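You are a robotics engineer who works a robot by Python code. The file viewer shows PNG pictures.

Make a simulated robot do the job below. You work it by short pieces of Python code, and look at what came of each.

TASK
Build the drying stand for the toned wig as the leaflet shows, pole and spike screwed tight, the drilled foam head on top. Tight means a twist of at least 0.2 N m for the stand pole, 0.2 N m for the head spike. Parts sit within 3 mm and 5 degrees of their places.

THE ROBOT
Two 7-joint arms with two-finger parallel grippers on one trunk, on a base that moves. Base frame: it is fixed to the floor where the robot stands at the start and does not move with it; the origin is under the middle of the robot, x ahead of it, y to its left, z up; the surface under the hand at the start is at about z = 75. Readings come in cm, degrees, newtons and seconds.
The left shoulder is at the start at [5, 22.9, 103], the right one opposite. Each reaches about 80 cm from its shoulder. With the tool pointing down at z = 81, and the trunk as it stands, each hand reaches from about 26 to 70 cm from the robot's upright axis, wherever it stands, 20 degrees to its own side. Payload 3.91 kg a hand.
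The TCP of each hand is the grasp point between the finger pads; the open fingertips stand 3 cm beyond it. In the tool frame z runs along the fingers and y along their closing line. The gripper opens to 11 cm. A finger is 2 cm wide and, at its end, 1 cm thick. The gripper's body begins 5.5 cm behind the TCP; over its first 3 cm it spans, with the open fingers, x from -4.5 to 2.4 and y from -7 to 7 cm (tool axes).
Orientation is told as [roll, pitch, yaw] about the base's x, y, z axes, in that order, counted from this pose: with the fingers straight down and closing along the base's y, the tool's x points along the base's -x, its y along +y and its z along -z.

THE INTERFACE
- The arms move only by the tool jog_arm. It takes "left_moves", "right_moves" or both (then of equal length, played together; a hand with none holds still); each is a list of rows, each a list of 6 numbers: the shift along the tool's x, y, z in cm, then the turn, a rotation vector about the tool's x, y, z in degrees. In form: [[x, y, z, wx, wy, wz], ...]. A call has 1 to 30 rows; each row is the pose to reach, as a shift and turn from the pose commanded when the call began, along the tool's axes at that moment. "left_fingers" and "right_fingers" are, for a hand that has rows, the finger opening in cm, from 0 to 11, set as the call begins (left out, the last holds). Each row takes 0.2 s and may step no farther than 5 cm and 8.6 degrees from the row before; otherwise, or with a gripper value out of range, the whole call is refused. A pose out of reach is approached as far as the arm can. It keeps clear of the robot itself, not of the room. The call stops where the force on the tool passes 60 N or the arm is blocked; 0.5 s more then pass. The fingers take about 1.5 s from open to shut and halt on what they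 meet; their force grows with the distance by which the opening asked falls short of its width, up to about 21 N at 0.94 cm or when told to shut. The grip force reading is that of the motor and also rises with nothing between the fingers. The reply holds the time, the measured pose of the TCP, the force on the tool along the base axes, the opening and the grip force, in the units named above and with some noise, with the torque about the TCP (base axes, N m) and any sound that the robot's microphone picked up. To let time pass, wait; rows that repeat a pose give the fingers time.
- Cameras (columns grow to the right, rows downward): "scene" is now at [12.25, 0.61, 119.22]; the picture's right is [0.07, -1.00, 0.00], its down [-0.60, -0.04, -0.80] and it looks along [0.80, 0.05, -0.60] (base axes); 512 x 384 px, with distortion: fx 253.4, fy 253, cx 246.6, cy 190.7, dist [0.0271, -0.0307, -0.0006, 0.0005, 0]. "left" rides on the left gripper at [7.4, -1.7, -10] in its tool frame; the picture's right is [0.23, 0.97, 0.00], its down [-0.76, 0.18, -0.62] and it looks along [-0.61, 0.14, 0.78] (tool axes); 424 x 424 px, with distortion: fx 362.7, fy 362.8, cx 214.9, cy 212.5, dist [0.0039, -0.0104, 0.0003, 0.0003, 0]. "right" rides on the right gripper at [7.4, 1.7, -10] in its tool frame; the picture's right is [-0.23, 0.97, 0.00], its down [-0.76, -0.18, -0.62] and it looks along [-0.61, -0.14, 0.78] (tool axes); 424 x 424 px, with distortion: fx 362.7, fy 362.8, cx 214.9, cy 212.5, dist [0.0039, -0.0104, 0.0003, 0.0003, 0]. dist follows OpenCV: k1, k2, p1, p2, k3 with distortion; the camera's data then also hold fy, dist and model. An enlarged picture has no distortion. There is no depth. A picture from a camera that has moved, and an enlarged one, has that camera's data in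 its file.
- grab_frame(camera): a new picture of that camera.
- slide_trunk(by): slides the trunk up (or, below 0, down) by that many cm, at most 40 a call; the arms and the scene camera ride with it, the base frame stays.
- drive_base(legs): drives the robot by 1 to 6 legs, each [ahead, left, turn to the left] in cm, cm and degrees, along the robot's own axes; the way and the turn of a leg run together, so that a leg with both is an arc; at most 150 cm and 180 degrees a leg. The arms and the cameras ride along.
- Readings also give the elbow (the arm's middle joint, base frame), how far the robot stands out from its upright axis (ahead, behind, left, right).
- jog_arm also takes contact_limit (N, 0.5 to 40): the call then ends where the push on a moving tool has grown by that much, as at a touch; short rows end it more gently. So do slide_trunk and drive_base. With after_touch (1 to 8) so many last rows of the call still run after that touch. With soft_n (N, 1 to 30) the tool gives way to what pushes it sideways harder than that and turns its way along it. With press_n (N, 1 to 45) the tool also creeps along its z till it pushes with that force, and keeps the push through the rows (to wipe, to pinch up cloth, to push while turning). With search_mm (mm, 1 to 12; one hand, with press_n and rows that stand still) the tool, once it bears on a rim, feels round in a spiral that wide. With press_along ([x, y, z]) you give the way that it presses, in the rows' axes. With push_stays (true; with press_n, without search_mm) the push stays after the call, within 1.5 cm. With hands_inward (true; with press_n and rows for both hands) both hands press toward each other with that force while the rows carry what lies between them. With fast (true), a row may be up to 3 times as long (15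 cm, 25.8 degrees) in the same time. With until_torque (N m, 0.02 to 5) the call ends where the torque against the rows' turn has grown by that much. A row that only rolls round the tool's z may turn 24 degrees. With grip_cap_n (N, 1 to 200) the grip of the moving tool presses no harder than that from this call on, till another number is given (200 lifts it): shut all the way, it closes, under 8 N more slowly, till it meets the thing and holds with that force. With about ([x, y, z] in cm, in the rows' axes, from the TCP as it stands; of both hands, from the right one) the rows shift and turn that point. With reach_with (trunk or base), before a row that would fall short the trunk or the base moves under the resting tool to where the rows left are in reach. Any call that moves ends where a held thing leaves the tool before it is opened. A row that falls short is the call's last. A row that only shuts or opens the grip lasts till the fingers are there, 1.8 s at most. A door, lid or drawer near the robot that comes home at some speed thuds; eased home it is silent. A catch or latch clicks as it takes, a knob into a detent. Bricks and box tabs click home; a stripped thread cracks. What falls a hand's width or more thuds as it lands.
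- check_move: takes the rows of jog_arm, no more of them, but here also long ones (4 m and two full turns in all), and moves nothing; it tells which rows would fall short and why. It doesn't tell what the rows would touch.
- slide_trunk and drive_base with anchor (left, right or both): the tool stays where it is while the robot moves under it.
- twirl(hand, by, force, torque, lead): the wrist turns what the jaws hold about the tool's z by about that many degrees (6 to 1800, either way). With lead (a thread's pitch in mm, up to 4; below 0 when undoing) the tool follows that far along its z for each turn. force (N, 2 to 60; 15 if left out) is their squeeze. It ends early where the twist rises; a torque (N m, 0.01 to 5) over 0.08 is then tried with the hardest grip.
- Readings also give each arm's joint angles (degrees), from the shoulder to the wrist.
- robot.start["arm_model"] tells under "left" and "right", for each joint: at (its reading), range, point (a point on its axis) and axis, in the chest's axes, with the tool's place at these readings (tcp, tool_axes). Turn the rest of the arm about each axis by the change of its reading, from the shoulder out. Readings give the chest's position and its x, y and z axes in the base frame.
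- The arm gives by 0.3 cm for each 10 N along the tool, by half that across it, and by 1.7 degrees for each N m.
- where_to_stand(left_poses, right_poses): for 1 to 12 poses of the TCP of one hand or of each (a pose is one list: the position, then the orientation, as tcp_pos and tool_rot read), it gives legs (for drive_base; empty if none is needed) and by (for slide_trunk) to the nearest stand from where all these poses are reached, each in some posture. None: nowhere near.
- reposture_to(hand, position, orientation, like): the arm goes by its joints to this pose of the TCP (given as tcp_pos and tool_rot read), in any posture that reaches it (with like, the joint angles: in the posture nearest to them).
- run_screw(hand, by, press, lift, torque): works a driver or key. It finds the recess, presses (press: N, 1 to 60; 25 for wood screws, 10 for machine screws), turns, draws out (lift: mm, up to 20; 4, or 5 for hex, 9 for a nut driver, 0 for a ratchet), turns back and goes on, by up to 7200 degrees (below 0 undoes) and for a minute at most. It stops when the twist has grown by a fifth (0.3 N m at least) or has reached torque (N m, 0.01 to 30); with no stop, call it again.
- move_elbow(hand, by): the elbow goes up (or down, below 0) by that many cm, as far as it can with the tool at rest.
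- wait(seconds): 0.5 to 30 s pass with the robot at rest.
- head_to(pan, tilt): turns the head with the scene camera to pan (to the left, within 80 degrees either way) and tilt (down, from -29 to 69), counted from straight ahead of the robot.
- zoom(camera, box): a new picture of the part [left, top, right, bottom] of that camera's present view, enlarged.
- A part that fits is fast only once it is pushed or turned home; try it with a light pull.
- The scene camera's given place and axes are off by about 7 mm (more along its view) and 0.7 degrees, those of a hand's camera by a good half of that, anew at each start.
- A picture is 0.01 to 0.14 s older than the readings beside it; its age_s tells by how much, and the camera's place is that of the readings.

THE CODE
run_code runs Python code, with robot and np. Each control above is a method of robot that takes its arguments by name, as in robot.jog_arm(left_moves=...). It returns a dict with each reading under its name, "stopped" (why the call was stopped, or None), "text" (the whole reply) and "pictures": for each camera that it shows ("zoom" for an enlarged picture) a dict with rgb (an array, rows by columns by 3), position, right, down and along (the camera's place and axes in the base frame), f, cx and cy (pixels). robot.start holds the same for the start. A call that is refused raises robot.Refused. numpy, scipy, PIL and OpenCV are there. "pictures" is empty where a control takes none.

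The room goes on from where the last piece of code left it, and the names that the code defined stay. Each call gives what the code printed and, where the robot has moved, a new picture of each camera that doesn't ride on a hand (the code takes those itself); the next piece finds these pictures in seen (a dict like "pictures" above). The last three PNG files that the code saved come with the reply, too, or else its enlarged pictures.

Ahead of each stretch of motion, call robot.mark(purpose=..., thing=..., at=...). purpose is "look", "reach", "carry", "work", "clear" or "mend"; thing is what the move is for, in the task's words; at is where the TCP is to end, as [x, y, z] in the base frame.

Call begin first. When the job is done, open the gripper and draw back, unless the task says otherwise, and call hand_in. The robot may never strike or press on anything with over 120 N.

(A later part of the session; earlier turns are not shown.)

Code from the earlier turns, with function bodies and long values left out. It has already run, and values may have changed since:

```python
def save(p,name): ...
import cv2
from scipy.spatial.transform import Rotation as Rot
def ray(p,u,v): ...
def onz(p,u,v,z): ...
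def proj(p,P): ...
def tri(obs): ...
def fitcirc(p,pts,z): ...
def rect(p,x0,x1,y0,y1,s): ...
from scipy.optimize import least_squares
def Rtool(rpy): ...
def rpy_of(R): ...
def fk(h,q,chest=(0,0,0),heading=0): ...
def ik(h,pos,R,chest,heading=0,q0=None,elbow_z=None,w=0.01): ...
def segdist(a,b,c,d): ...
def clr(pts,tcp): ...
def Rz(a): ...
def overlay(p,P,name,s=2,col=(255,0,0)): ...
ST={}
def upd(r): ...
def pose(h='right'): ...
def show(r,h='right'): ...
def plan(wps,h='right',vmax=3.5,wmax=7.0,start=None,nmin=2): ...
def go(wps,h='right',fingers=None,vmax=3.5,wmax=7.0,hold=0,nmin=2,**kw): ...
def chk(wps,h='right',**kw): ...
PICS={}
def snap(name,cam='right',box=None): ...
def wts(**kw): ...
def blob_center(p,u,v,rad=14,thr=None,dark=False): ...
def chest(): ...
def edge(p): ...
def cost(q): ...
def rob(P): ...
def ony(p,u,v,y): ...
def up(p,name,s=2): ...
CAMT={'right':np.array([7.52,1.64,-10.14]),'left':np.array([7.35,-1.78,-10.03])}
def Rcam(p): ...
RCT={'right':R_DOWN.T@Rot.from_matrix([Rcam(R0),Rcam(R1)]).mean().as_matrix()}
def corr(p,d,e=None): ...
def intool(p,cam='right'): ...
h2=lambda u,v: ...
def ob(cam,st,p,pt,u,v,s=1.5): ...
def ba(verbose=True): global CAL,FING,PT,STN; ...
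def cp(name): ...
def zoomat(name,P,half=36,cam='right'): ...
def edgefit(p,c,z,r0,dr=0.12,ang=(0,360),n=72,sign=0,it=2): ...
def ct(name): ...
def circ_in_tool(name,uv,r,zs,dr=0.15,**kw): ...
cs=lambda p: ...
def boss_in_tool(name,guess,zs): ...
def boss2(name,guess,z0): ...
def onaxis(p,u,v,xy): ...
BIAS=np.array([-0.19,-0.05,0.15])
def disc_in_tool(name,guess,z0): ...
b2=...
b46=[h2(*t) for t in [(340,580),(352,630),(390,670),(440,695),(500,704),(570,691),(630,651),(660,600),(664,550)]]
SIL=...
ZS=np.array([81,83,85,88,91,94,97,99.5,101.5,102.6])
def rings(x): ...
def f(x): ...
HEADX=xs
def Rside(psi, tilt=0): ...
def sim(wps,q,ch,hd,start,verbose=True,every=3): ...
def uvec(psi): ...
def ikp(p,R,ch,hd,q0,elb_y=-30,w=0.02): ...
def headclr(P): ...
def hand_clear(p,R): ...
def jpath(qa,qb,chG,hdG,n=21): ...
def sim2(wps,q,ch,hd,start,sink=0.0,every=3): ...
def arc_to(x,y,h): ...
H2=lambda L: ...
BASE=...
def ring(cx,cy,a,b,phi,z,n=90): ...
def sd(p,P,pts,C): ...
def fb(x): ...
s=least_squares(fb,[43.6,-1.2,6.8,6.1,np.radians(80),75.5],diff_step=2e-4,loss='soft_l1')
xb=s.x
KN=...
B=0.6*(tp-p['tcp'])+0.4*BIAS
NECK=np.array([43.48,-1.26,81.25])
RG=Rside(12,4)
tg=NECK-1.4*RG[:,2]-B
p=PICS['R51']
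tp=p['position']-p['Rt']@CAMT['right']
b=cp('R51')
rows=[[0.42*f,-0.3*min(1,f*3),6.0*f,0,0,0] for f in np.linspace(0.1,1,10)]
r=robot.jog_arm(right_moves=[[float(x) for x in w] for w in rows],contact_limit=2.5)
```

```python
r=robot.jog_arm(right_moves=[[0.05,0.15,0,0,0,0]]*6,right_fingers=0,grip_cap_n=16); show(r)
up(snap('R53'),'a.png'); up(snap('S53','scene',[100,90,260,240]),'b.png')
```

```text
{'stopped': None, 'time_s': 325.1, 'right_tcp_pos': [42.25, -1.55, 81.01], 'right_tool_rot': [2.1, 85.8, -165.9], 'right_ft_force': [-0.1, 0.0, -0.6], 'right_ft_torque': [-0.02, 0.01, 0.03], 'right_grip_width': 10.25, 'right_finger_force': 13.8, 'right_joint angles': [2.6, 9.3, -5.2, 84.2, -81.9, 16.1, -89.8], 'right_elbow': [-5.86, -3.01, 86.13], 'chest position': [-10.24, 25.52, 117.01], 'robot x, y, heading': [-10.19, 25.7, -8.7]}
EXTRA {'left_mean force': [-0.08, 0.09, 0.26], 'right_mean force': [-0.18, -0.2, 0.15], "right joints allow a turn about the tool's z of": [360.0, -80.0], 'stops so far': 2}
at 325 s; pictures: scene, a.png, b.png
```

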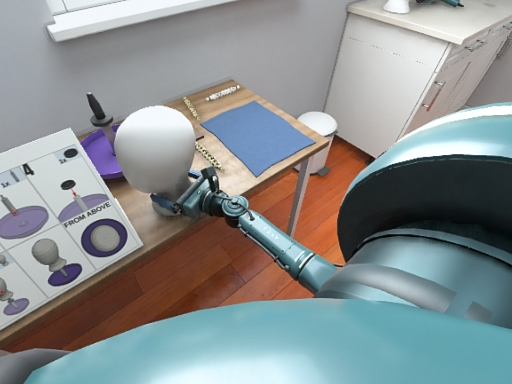

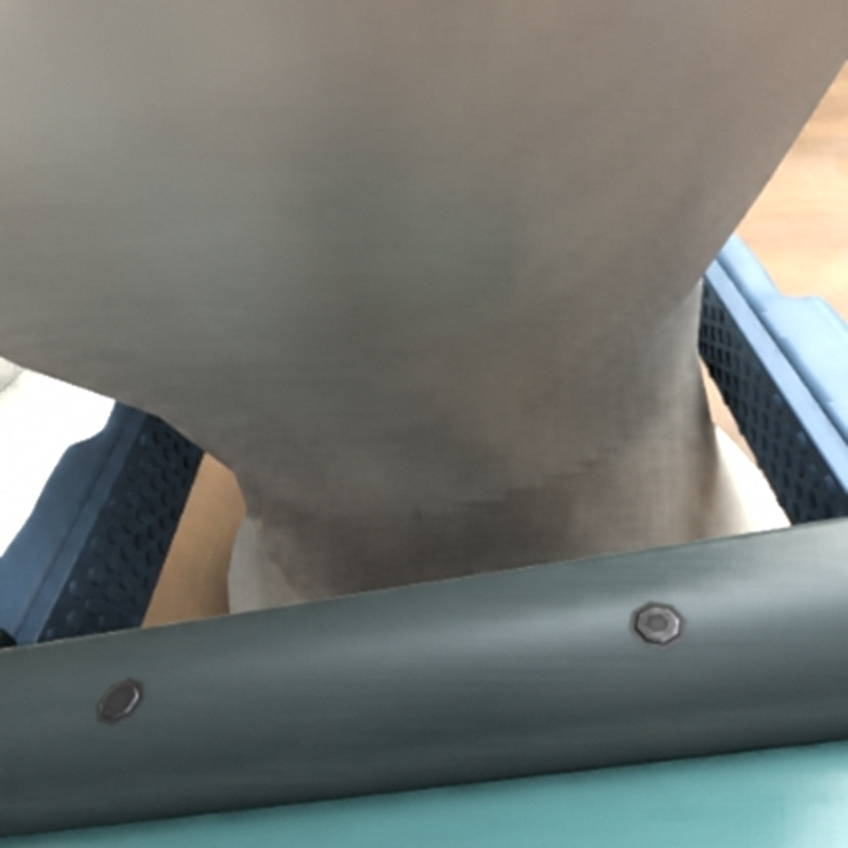

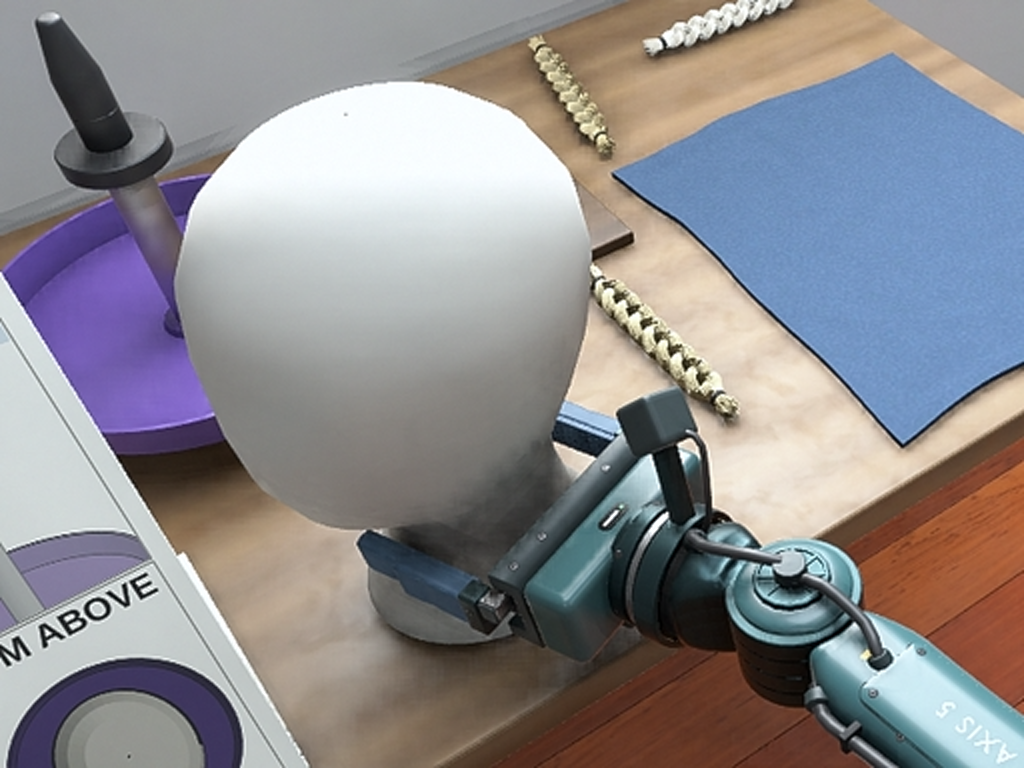

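```python
robot.mark(purpose='carry',thing='foam head',at=[70.2,-1.4,97.2])
up_=pose()[1].T@np.array([0,0,1.])
r=robot.jog_arm(right_moves=[[float(x) for x in up_*z]+[0,0,0] for z in (0.2,0.6,1.2,1.7,2.0,2.0,2.0)]); show(r)
up(snap('R54'),'a.png'); up(snap('S54','scene',[100,90,260,240]),'b.png')
print(np.abs(PICS['R54']['rgb'].astype(int)-PICS['R53']['rgb']).mean())
```

```text
{'stopped': None, 'time_s': 326.6, 'right_tcp_pos': [42.34, -1.57, 83.09], 'right_tool_rot': [2.5, 85.8, -165.4], 'right_ft_force': [0.4, -0.4, -0.6], 'right_ft_torque': [0.04, 0.02, 0.0], 'right_grip_width': 10.25, 'right_finger_force': 14.2, 'right_joint angles': [2.9, 14.3, -10.2, 88.5, -91.5, 11.3, -74.6], 'right_elbow': [-5.95, -5.7, 87.04], 'chest position': [-10.24, 25.52, 117.0], 'robot x, y, heading': [-10.19, 25.7, -8.7]}
EXTRA {'left_mean force': [0.29, 0.01, 0.16], 'right_mean force': [-0.07, 0.22, -0.26], "right joints allow a turn about the tool's z of": [160.0, -180.0], 'stops so far': 2}
6.942812166251335
at 327 s; pictures: scene, a.png, b.png
```

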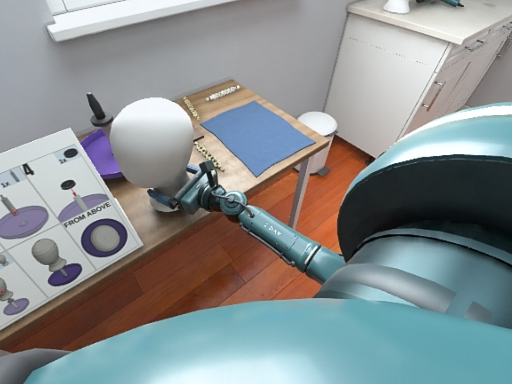

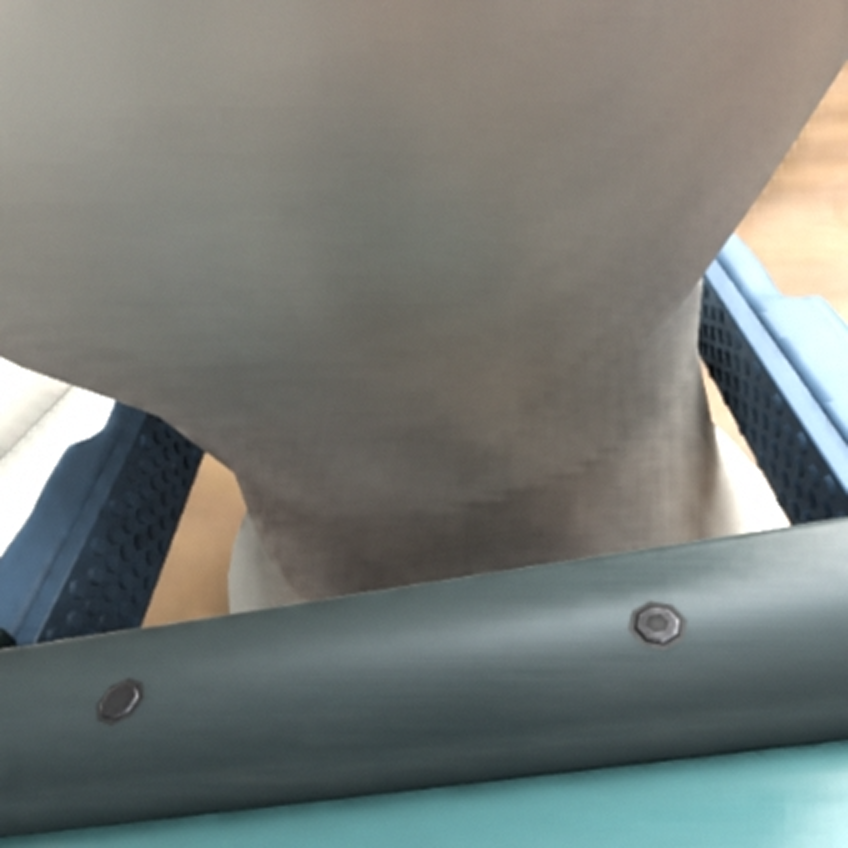

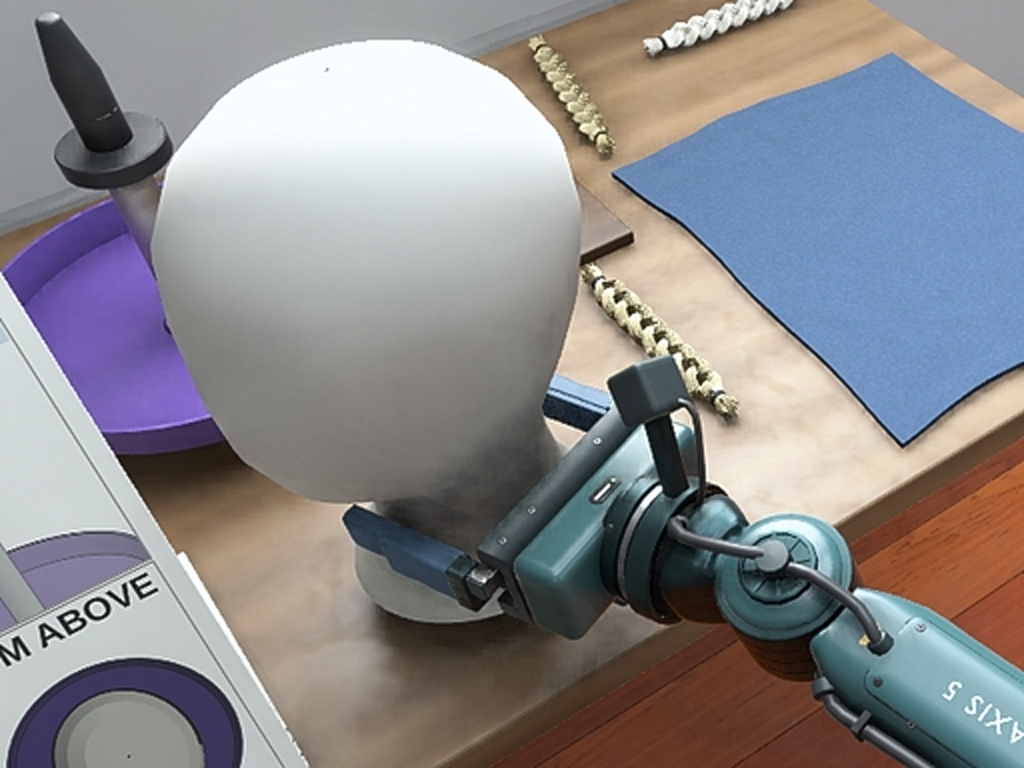

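```python
def dotc(name,uv):
    c=blob_center(PICS[name],*uv,rad=6,thr=20,dark=True); return c
def dotc(name,uv):
    g=PICS[name]['rgb'].astype(float).mean(2); u0,v0=int(round(uv[0])),int(round(uv[1])); sub=g[v0-3:v0+4,u0-3:u0+4]; w=np.clip(np.median(sub)-sub-4,0,None)
    ys,xs=np.mgrid[-3:4,-3:4]; return u0+(w*xs).sum()/w.sum(),v0+(w*ys).sum()/w.sum()
d52=onz(cp('S52'),*dotc('S52',h2(339,118)),102.75); d53=onz(cp('S53'),*dotc('S53',h2(345,114)),102.75); d54=onz(cp('S54'),*dotc('S54',h2(326,69)),104.8)
print(d52,d53,d54)
e52=onz(cp('S52'),*h2(363,590),75.4); e53=onz(cp('S53'),*h2(370,585),75.4); print(e53-e52)
def tpose(name):
    p=PICS[name]; Rp=Rcam(p)@RCT['right'].T; R=Rot.from_matrix([Rp,p['Rt']]).mean().as_matrix()
    return 0.5*(p['position']-R@CAMT['right']+p['tcp']+B),R
t53,R53_=tpose('R53'); print(t53,tpose('R52')[0],tpose('R54')[0])
HB=np.array([xb[0],xb[1],75.05])+np.r_[(d53-d52)[:2],0]
HB_T=R53_.T@(HB-t53); HUP_T=R53_.T@np.array([0,0,1.]); print('base centre in tool',HB_T,'up',HUP_T)
psi0=np.degrees(np.arctan2(R53_[1,2],R53_[0,2])); print('psi0',psi0)
def head_pose_to_tool(base,dpsi):
    R=Rz(dpsi)@R53_; return np.array(base,float)-R@HB_T-B,R
wp=[head_pose_to_tool((43,-3,81.5),14),head_pose_to_tool((41.5,-5.5,92),38),head_pose_to_tool((40.2,-7.3,101),55)]
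chk(wp)
q=np.array(ST['right_joint angles']); chG,hdG=chest()
qa,sta=sim(wp,q,chG,hdG,pose(),every=2)
chH=np.array([8.2,3,117.]); pH,RH,_=fk('right',qa,chH,19); print(pH+RH@HB_T)
sim([head_pose_to_tool((69.75,-0.08,99.5),88),head_pose_to_tool((69.75,-0.08,91),88)],qa,chH,19,(pH,RH),every=2);
```

```text
[ 43.371  -1.281 102.75 ] [ 43.441  -1.646 102.75 ] [ 43.344  -1.467 104.8  ]
[-0.   -0.45  0.  ]
[42.056 -1.681 81.115] [42.099 -1.53  81.122] [42.124 -1.63  83.222]
base centre in tool [-5.937  0.092  1.962] up [ 0.997  0.004 -0.074]
psi0 12.035795922481919
11 every row is in reach
0 [42.2 -2.  83.9] [  3.  16. -10.  89. -89.  15. -75.] 0.0 elb [-6. -7. 87.] wr [24. -7. 85.]
2 [41.7 -3.7 88.2] [  7.  24.  -7.  91. -81.  31. -74.] 0.0 elb [ -5. -11.  89.] wr [ 25. -13.  90.]
4 [41.  -5.5 94.1] [ 14.  32.  -6.  89. -72.  48. -72.] 0.0 elb [ -3. -15.  92.] wr [ 27. -18.  96.]
6 [ 40.4  -7.1 100.2] [ 24.  37.  -6.  85. -65.  64. -70.] 0.0 elb [  0. -18.  95.] wr [ 29. -22. 102.]
8 [ 39.8  -8.3 105.7] [ 34.  39.  -8.  78. -60.  77. -68.] 0.0 elb [  4. -19.  98.] wr [ 32. -25. 107.]
9 [ 39.7  -8.6 107. ] [ 37.  40.  -8.  77. -59.  80. -68.] 0.0 elb [  4. -19.  99.] wr [ 32. -26. 108.]
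[ 68.173  -2.87  100.887]
0 [ 68.8  -3.5 106.7] [ 40.  38. -10.  73. -60.  82. -69.] 0.0 elb [ 43. -29.  99.] wr [ 71. -22. 108.]
2 [ 70.1  -1.5 103.2] [ 44.  33. -14.  61. -61.  87. -77.] 0.0 elb [ 44. -26. 100.] wr [ 73. -20. 105.]
4 [70.1 -1.5 98.1] [ 42.  31. -14.  55. -62.  88. -85.] 0.0 elb [ 44. -25.  98.] wr [ 73. -20.  99.]
5 [70.1 -1.5 97. ] [ 42.  31. -15.  54. -62.  89. -87.] 0.0 elb [ 44. -25.  98.] wr [ 73. -20.  98.]
at 327 s; pictures: scene
```

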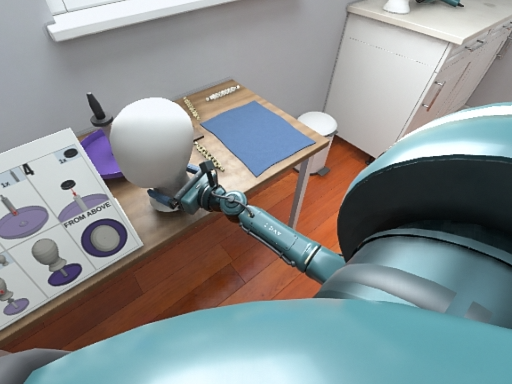

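```python
r=go(wp,vmax=2.8,wmax=5.5,hold=1)
p=snap('R55'); up(p,'a.png'); up(snap('S55','scene',[20,0,300,210]),'b.png')
print(pose()[0]+B+pose()[1]@HB_T)
```

```text
{'stopped': None, 'time_s': 329.7, 'right_tcp_pos': [39.58, -8.56, 107.19], 'right_tool_rot': [1.2, 85.7, -112.0], 'right_ft_force': [0.5, -0.5, -1.1], 'right_ft_torque': [0.01, -0.01, -0.02], 'right_grip_width': 10.25, 'right_finger_force': 14.1, 'right_joint angles': [36.9, 40.8, -9.4, 77.2, -57.9, 79.1, -67.6], 'right_elbow': [4.31, -19.86, 99.38], 'chest position': [-10.24, 25.52, 117.0], 'robot x, y, heading': [-10.19, 25.7, -8.7]}
EXTRA {"right joints allow a turn about the tool's z of": [260.0, -110.0], 'stops so far': 2}
[ 40.109  -7.305 101.236]
at 330 s; pictures: scene, a.png, b.png
```

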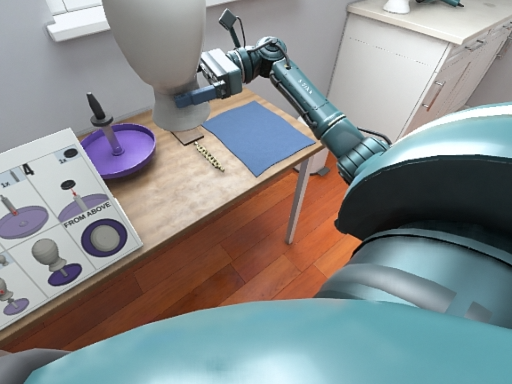

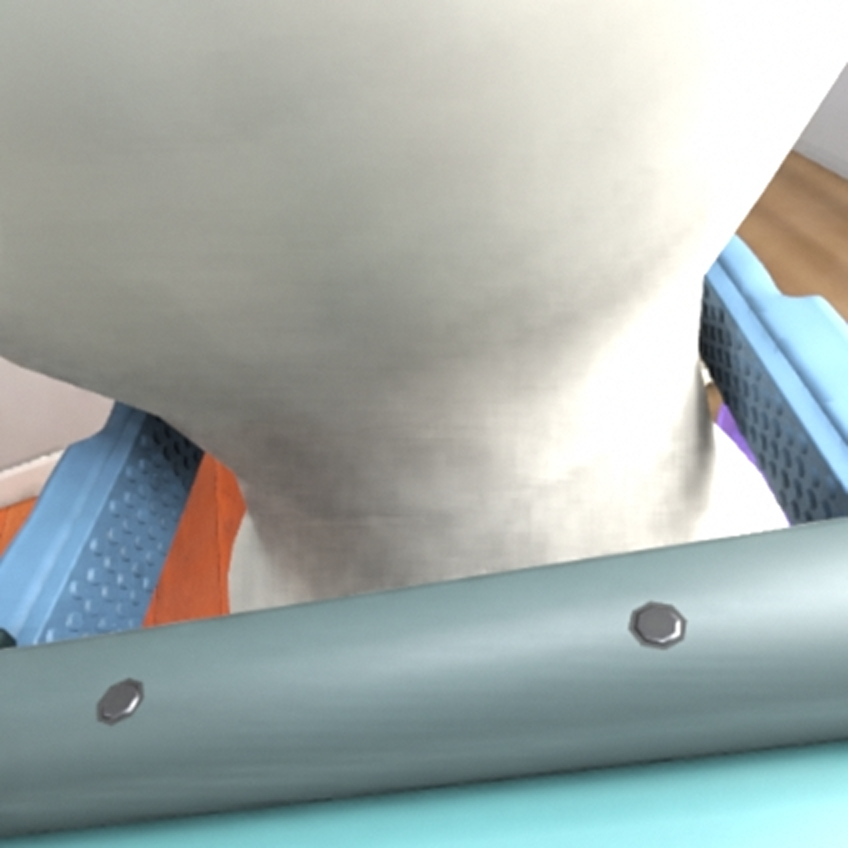

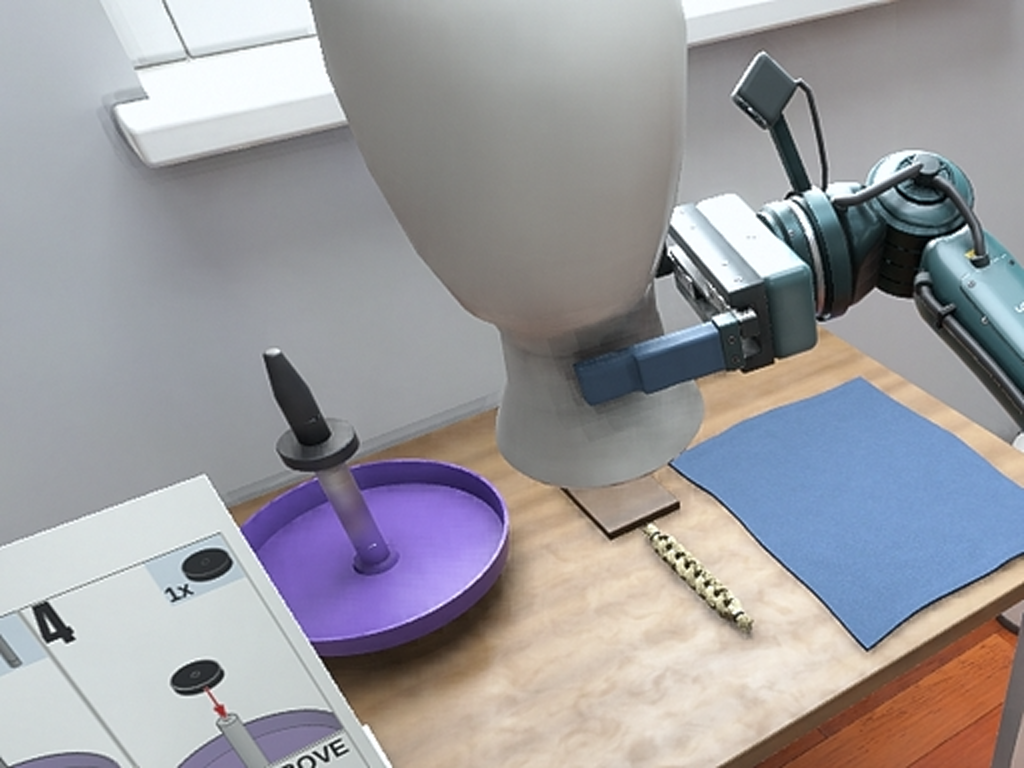

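```python
print(tri([(cp('S47'),*h2(400,106)),(cp('S55'),*h2(273,354)),(cp('S48h'),*h2(125,48))]))
leg=arc_to(8.2,3,19); print(leg)
r=robot.drive_base(legs=[leg]); show(r); print(edge(r['chest position']),pose()[0]+B+pose()[1]@HB_T)
up(snap('R56'),'a.png'); up(snap('S56','scene',[100,20,300,170]),'b.png')
```

```text
(array([70.278, -0.2  , 97.655]), [0.16867909935120626, 0.13639092743631961, 0.060368095504336985])
[16.415356601560262, -24.370777480420564, 27.302696565960897]
{'stopped': None, 'time_s': 332.3, 'right_tcp_pos': [68.96, -3.62, 107.23], 'right_tool_rot': [0.7, 85.7, -84.4], 'right_ft_force': [0.6, -0.1, -0.1], 'right_ft_torque': [0.02, -0.01, 0.01], 'right_grip_width': 10.25, 'right_finger_force': 14.7, 'right_joint angles': [36.9, 40.7, -9.4, 77.2, -57.9, 79.1, -67.6], 'right_elbow': [43.02, -29.94, 99.13], 'chest position': [9.01, 3.18, 117.09], 'robot x, y, heading': [8.89, 3.3, 19.5]}
EXTRA {'stops so far': 2}
24.978469999999994 [ 68.768  -2.2   101.276]
at 332 s; pictures: scene, a.png, b.png
```

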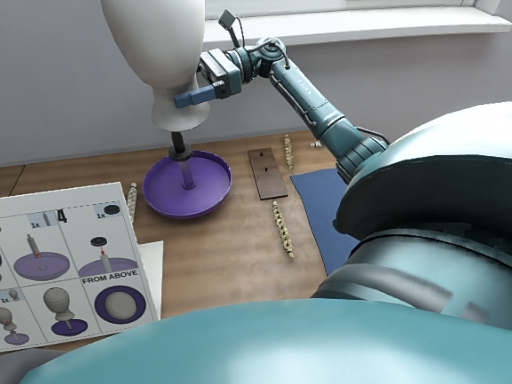

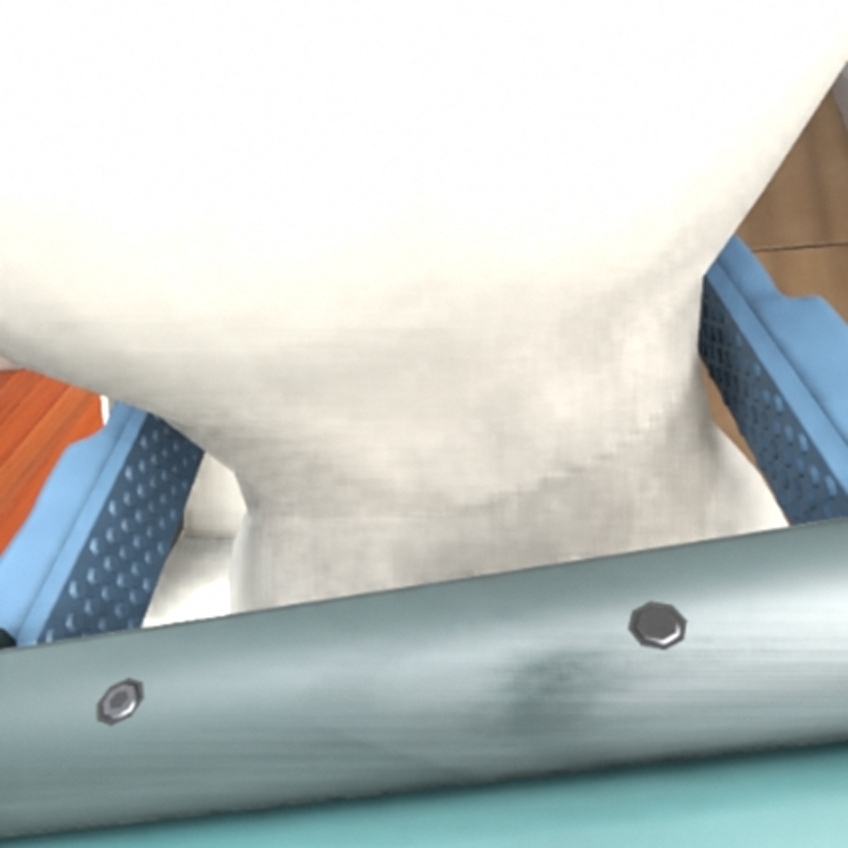

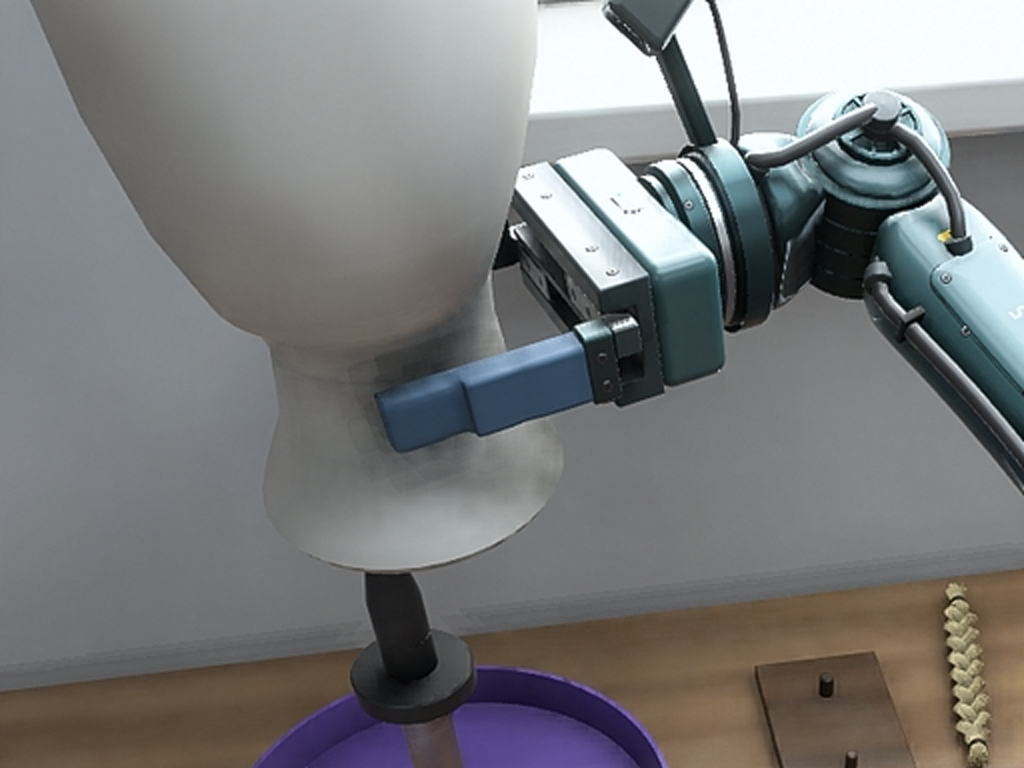

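```python
SP=np.array([69.73,-0.1])
wp=[head_pose_to_tool((69.45,-0.7,100.4),86.5),head_pose_to_tool((SP[0],SP[1],98.8),88)]
chk(wp); go(wp,vmax=1.5,wmax=2.5,hold=2)
snap('R57'); t,R=tpose('R57'); print('base centre',t+R@HB_T,'up',R@HUP_T, PICS['R57']['position']-R@CAMT['right']-PICS['R57']['tcp'])
up(snap('S57','scene',[135,90,225,175]),'a.png')
```

```text
4 every row is in reach
{'stopped': None, 'time_s': 333.9, 'right_tcp_pos': [70.05, -1.55, 104.84], 'right_tool_rot': [1.3, 85.7, -78.8], 'right_ft_force': [0.2, 0.2, -0.7], 'right_ft_torque': [0.02, 0.0, 0.01], 'right_grip_width': 10.25, 'right_finger_force': 14.1, 'right_joint angles': [42.4, 36.0, -13.7, 66.6, -58.6, 85.1, -74.0], 'right_elbow': [44.64, -27.29, 99.63], 'chest position': [8.79, 3.36, 117.01], 'robot x, y, heading': [8.84, 3.32, 19.5]}
EXTRA {'left_mean force': [-0.04, -0.05, 0.06], 'right_mean force': [-0.06, -0.02, -0.84], "right joints allow a turn about the tool's z of": [270.0, -100.0], 'stops so far': 2}
base centre [69.679 -0.19  98.854] up [0.    0.001 1.   ] [-0.274 -0.203  0.047]
at 334 s; pictures: scene, a.png
```

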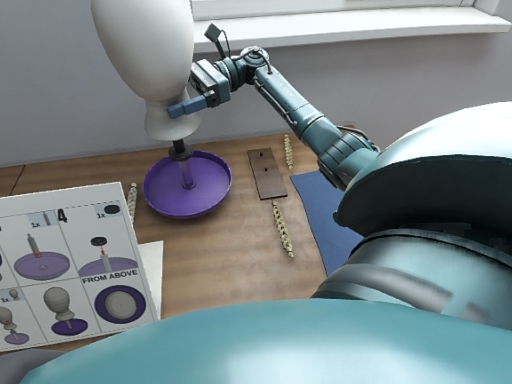

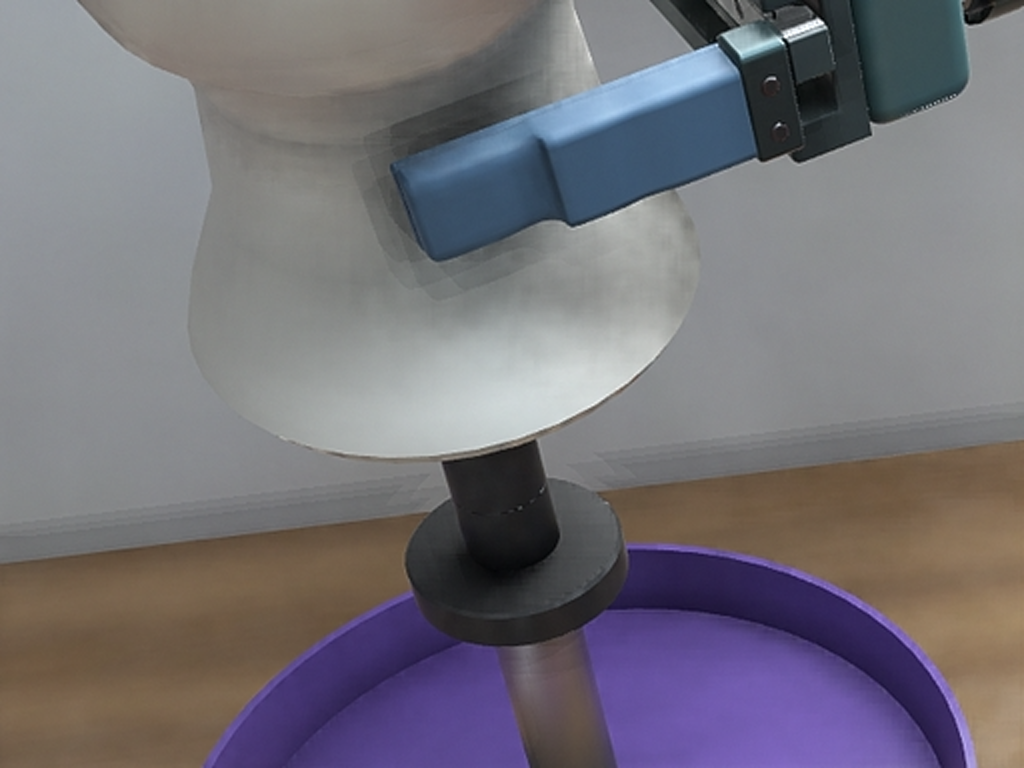

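```python
s57=cp('S57')
pts=H2([(188,325),(200,370),(235,412),(290,444),(370,461),(440,460),(540,438),(610,399),(665,350),(693,300),(700,260),(694,225)])
for z in (99.0,99.3):
    s=least_squares(lambda x:np.r_[sd(s57,ring(x[0],x[1],6.9,6.05,x[2],z),pts,[69.7,0,99])/0.05,(x[2]-np.radians(171))/np.radians(20)],[69.7,-0.1,np.radians(171)],diff_step=3e-4); print(z,s.x[:2],np.degrees(s.x[2]),s.cost)
for z in (90.8,91.05):
    print(z,fitcirc(s57,H2([(405,560),(418,525),(443,500),(560,479),(600,496),(622,528),(610,575),(560,607),(490,618),(430,600)]),z)[:2])
```

```text
99.0 [69.882 -0.162] 165.06146944421332 2.6791206294268837
99.3 [69.505 -0.133] 168.16584101989133 1.3318111990285542
90.8 (array([69.749, -0.066]), np.float64(2.9149174571026797))
91.05 (array([69.441, -0.058]), np.float64(2.897050841896857))
at 334 s; pictures: none, as the robot has not moved
```

```python
def shift(vs,**kw):
    R=pose()[1]; rows=[[float(x) for x in R.T@np.array(v,float)]+[0,0,0] for v in vs]
    r=robot.jog_arm(right_moves=rows,**kw); show(r); return r
r=shift([[0.03,0.06,-z] for z in np.arange(0.4,8.5,0.4)],contact_limit=3)
snap('R58'); t,R=tpose('R58'); print('base centre',t+R@HB_T,'up',R@HUP_T)
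up(snap('S58','scene',[135,100,225,185]),'a.png'); up(PICS['R58'],'b.png')
```

```text
{'stopped': "stopped in row 14 (right hand): the force on the tool changed by as much as was asked; the commanded pose now lies on the row's line, as far along as the tool got", 'time_s': 337.2, 'right_tcp_pos': [70.05, -1.43, 99.98], 'right_tool_rot': [2.0, 85.8, -78.0], 'right_ft_force': [1.0, -0.6, -0.7], 'right_ft_torque': [0.03, -0.02, -0.02], 'right_grip_width': 10.25, 'right_finger_force': 14.5, 'right_joint angles': [39.7, 34.3, -14.4, 62.0, -59.1, 85.7, -81.0], 'right_elbow': [43.81, -26.53, 98.26], 'chest position': [8.79, 3.36, 117.01], 'robot x, y, heading': [8.84, 3.32, 19.5]}
EXTRA {"right joints allow a turn about the tool's z of": [270.0, -90.0], 'stops so far': 2, 'stopped in row 14 (right hand)': "the force on the tool changed by as much as was asked; the commanded pose now lies on the row's line, as far along as the tool got"}
base centre [69.645  0.041 94.008] up [ 0. -0.  1.]
at 337 s; pictures: scene, a.png, b.png
```

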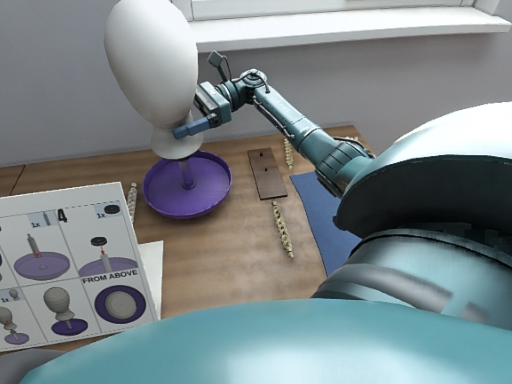

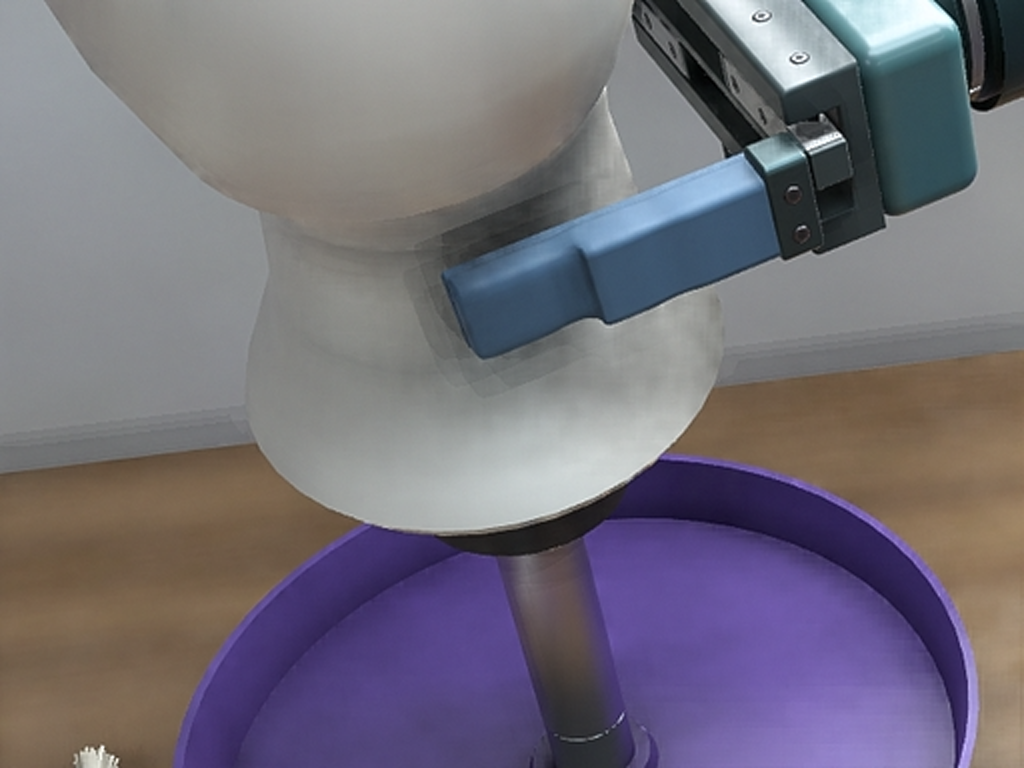

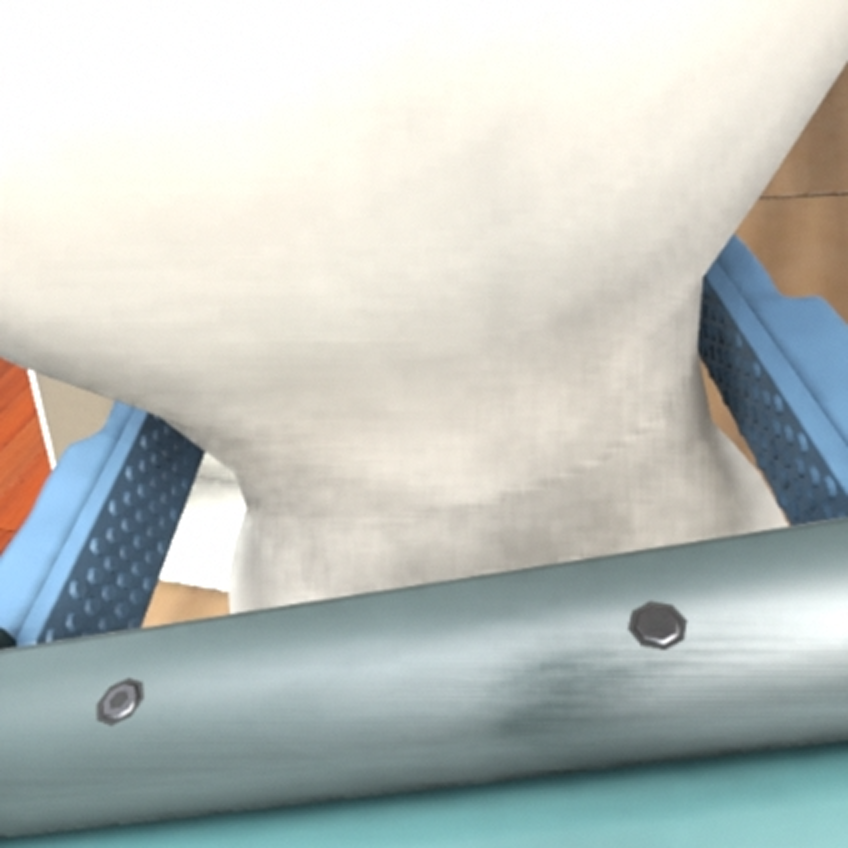

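```python
r=shift([[0.08*min(1,z/0.4),-0.09*min(1,z/0.4),-z] for z in np.arange(0.2,3.7,0.25)],contact_limit=5)
snap('R59'); t,R=tpose('R59'); print('base centre',t+R@HB_T,'up',R@HUP_T)
up(snap('S59','scene',[135,100,225,185]),'a.png'); up(PICS['R59'],'b.png')
```

```text
{'stopped': "stopped in row 14 (right hand): the force on the tool changed by as much as was asked; the commanded pose now lies on the row's line, as far along as the tool got", 'time_s': 340.8, 'right_tcp_pos': [70.14, -1.38, 96.91], 'right_tool_rot': [2.3, 86.0, -77.8], 'right_ft_force': [0.0, 0.1, -0.5], 'right_ft_torque': [0.05, -0.04, -0.03], 'right_grip_width': 10.24, 'right_finger_force': 13.8, 'right_joint angles': [39.1, 32.8, -15.0, 57.3, -59.5, 86.8, -86.0], 'right_elbow': [43.85, -25.97, 97.55], 'chest position': [8.78, 3.36, 117.0], 'robot x, y, heading': [8.84, 3.32, 19.5]}
EXTRA {"right joints allow a turn about the tool's z of": [270.0, -90.0], 'stops so far': 2, 'stopped in row 14 (right hand)': "the force on the tool changed by as much as was asked; the commanded pose now lies on the row's line, as far along as the tool got"}
base centre [69.838  0.049 90.867] up [-0.    -0.002  1.   ]
at 341 s; pictures: scene, a.png, b.png
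```

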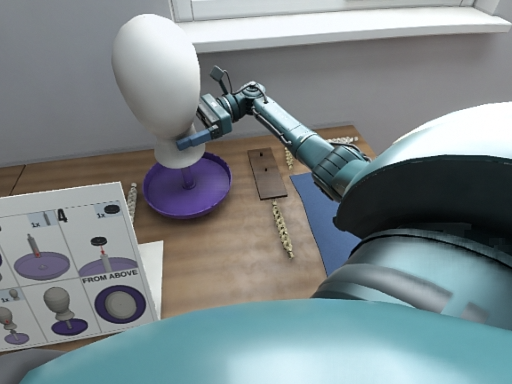

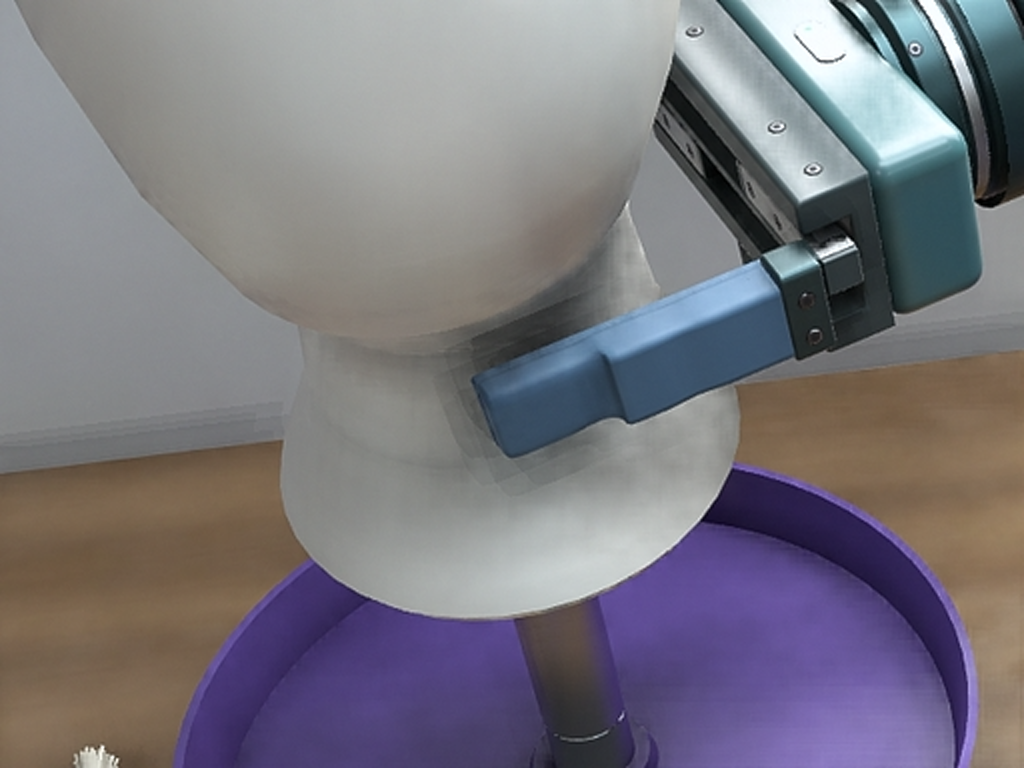

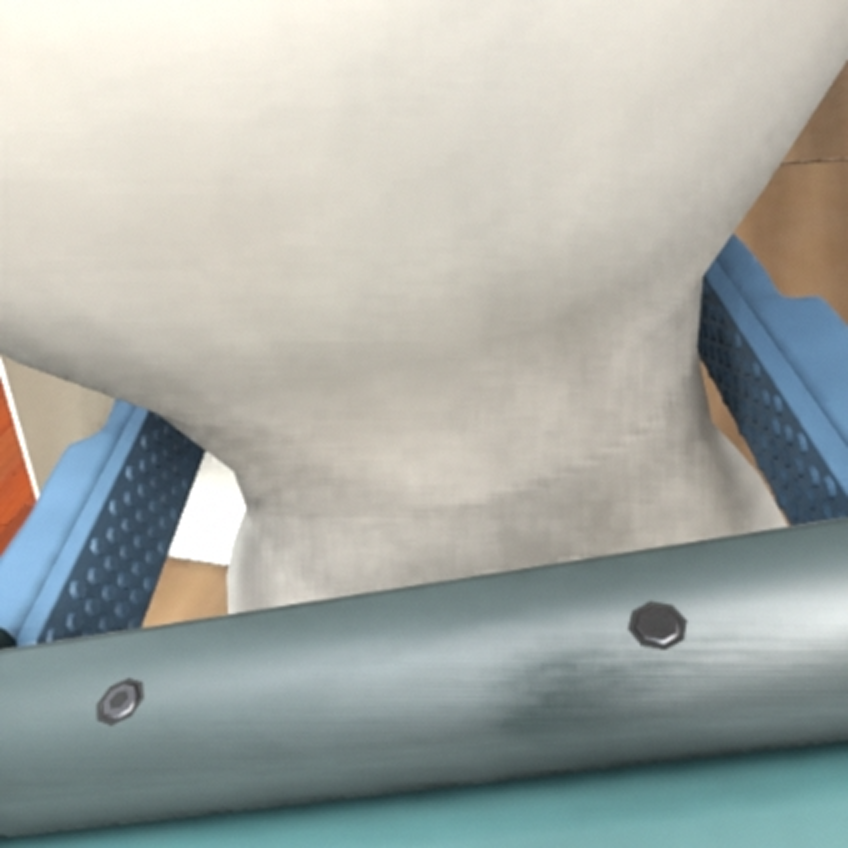

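```python
up(snap('S59h','scene',[60,5,280,170]),'a.png',2)
up(snap('S59c','scene',[105,70,215,150]),'b.png',2)
```

```text
at 341 s; pictures: a.png, b.png
```

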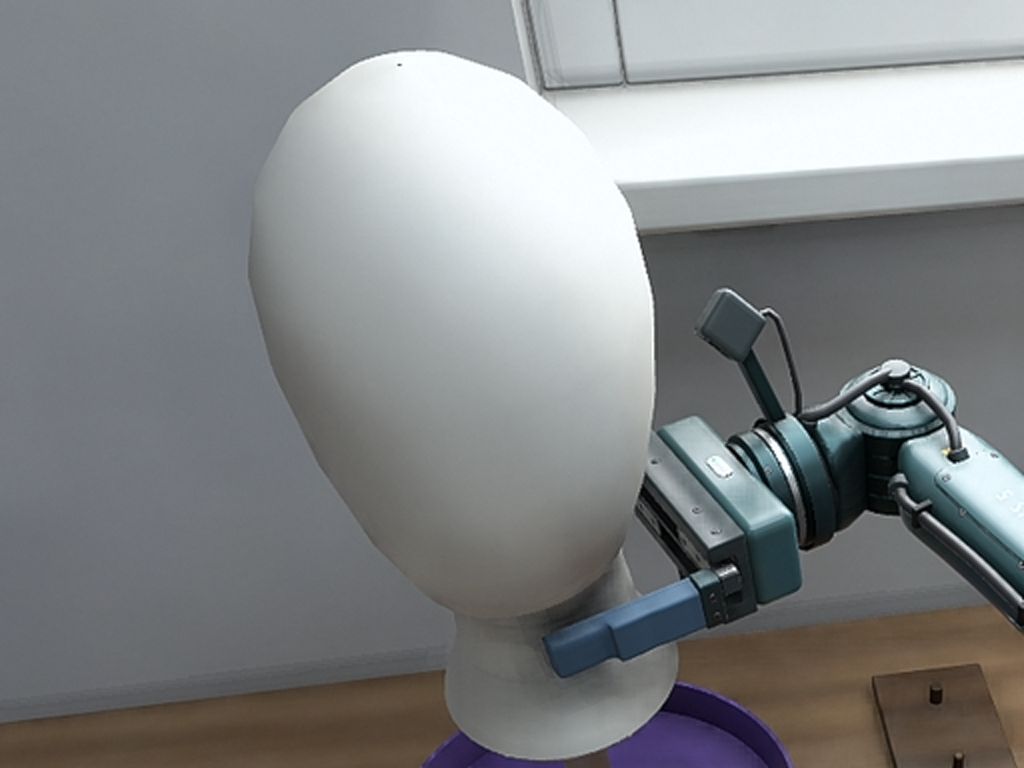

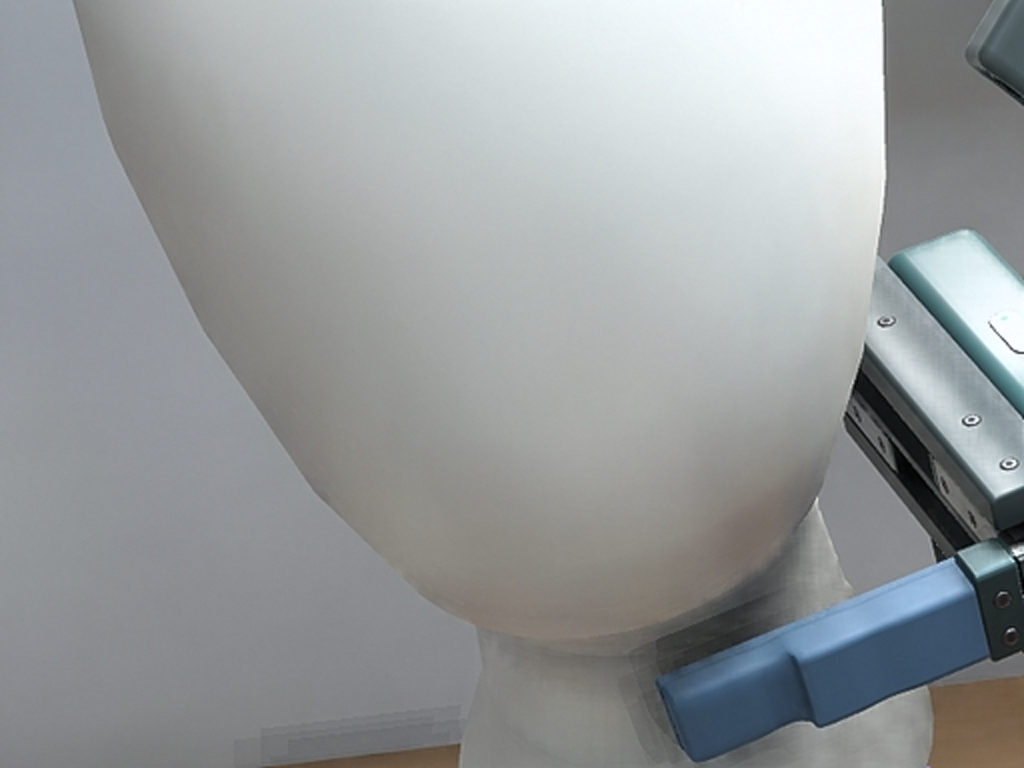

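```python
t59,R59_=tpose('R59'); Rrel=R59_@R53_.T; dpsi=np.degrees(np.arctan2(Rrel[1,0],Rrel[0,0])); print('turned',dpsi)
dsh=np.r_[(d53-d52)[:2],0]
def to_init(p):
    q=dict(p); q['position']=Rrel.T@(np.array(p['position'])-t59)+t53-dsh
    for k in ('right','down','along'): q[k]=Rrel.T@np.array(p[k])
    return q
SIL2=SIL+[(cp('S48h'),H2([(500,121),(420,130),(335,175),(275,245),(251,345),(265,410),(300,485),(345,555),(400,590),(450,602),(660,495),(695,380),(701,300),(682,220),(605,148)])),
 (to_init(cp('S59h')),H2([(420,50),(370,56),(292,112),(256,180),(248,270),(270,365),(320,467),(380,550),(440,602),(622,545),(640,480),(655,400),(653,295),(630,208),(580,130),(520,82)])),
 (to_init(cp('S59c')),H2([(74,0),(108,130),(205,332),(316,490),(400,570),(470,621),(820,490),(862,360),(886,180),(883,20)]))]
ZS2=np.array([83.5,85.5,88,91,94,96.5,99.3,101.3,102.5]); n2=len(ZS2)
def rings2(x):
    cx,cy,phi=x[:3]; u=np.array([np.cos(phi),np.sin(phi)])
    return np.concatenate([ring(cx+o*u[0],cy+o*u[1],a,b,phi,z+dz,n=60) for z,a,b,o,dz in zip(ZS2,x[3:3+n2],x[3+n2:3+2*n2],x[3+2*n2:3+3*n2],x[3+3*n2:3+4*n2])])
a0=np.interp(ZS2,ZS,HEADX[3:13]); x20=np.r_[43.5,-1.15,np.radians(80),a0,a0*0.83,np.interp(ZS2,ZS,HEADX[14:])+0.3,np.zeros(n2),np.zeros(2*len(SIL2))]
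def f2(x):
    P=rings2(x); e=[]; sh=x[3+4*n2:].reshape(-1,2)
    for (p,pts),s_ in zip(SIL2,sh):
        e+=list(sd(p,P+s_[0]*np.array(p['right'])+s_[1]*np.array(p['down']),pts,[43.5,-1.2,93])/0.04)
    e+=list((x[3:3+3*n2]-x20[3:3+3*n2])/1.0)+list(x[3+3*n2:3+4*n2]/0.8)+list(sh.ravel()/0.1)+[(x[0]-43.5)/.1,(x[1]+1.15)/.1]
    e+=list(np.diff(x[3+n2:3+2*n2]/x[3:3+n2])/0.05)
    return np.array(e)
def jac2(x):
    J=[];f0=f2(x)
    for i in range(len(x)):
        d=np.zeros(len(x)); d[i]=0.02 if i!=2 else 0.004; J.append((f2(x+d)-f2(x-d))/(2*d[i]))
    return np.array(J).T
s=least_squares(f2,x20,jac=jac2,loss='soft_l1',max_nfev=25); sig=np.sqrt(np.diag(np.linalg.inv(s.jac.T@s.jac)))
print(s.cost,len(s.fun),'yaw',np.degrees(s.x[2]),'+-',np.degrees(sig[2]),'now',np.degrees(s.x[2])+dpsi)
print(s.x[:2],s.x[3:3+4*n2].reshape(4,-1),s.x[3+4*n2:])
```

```text
turned 87.8857535672942
50.648230769901744 164 yaw 81.28073540471068 +- 0.47682493370749884 now 169.16648897200488
[43.44  -1.129] [[ 5.515  6.679  7.749  8.634  8.993  8.627  7.137  5.327  2.172]
 [ 4.243  5.214  5.85   7.039  7.555  7.217  5.927  4.396  1.814]
 [ 1.213  1.079  1.355  0.809  0.24   0.087  0.009 -0.172 -0.148]
 [-0.038 -0.17  -1.156 -0.65   0.406  0.637  0.504  0.039  0.17 ]] [-0.016 -0.064 -0.025 -0.026 -0.046 -0.178 -0.031 -0.169  0.082  0.049
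 -0.022  0.07   0.003  0.043]
at 341 s; pictures: none, as the robot has not moved
```

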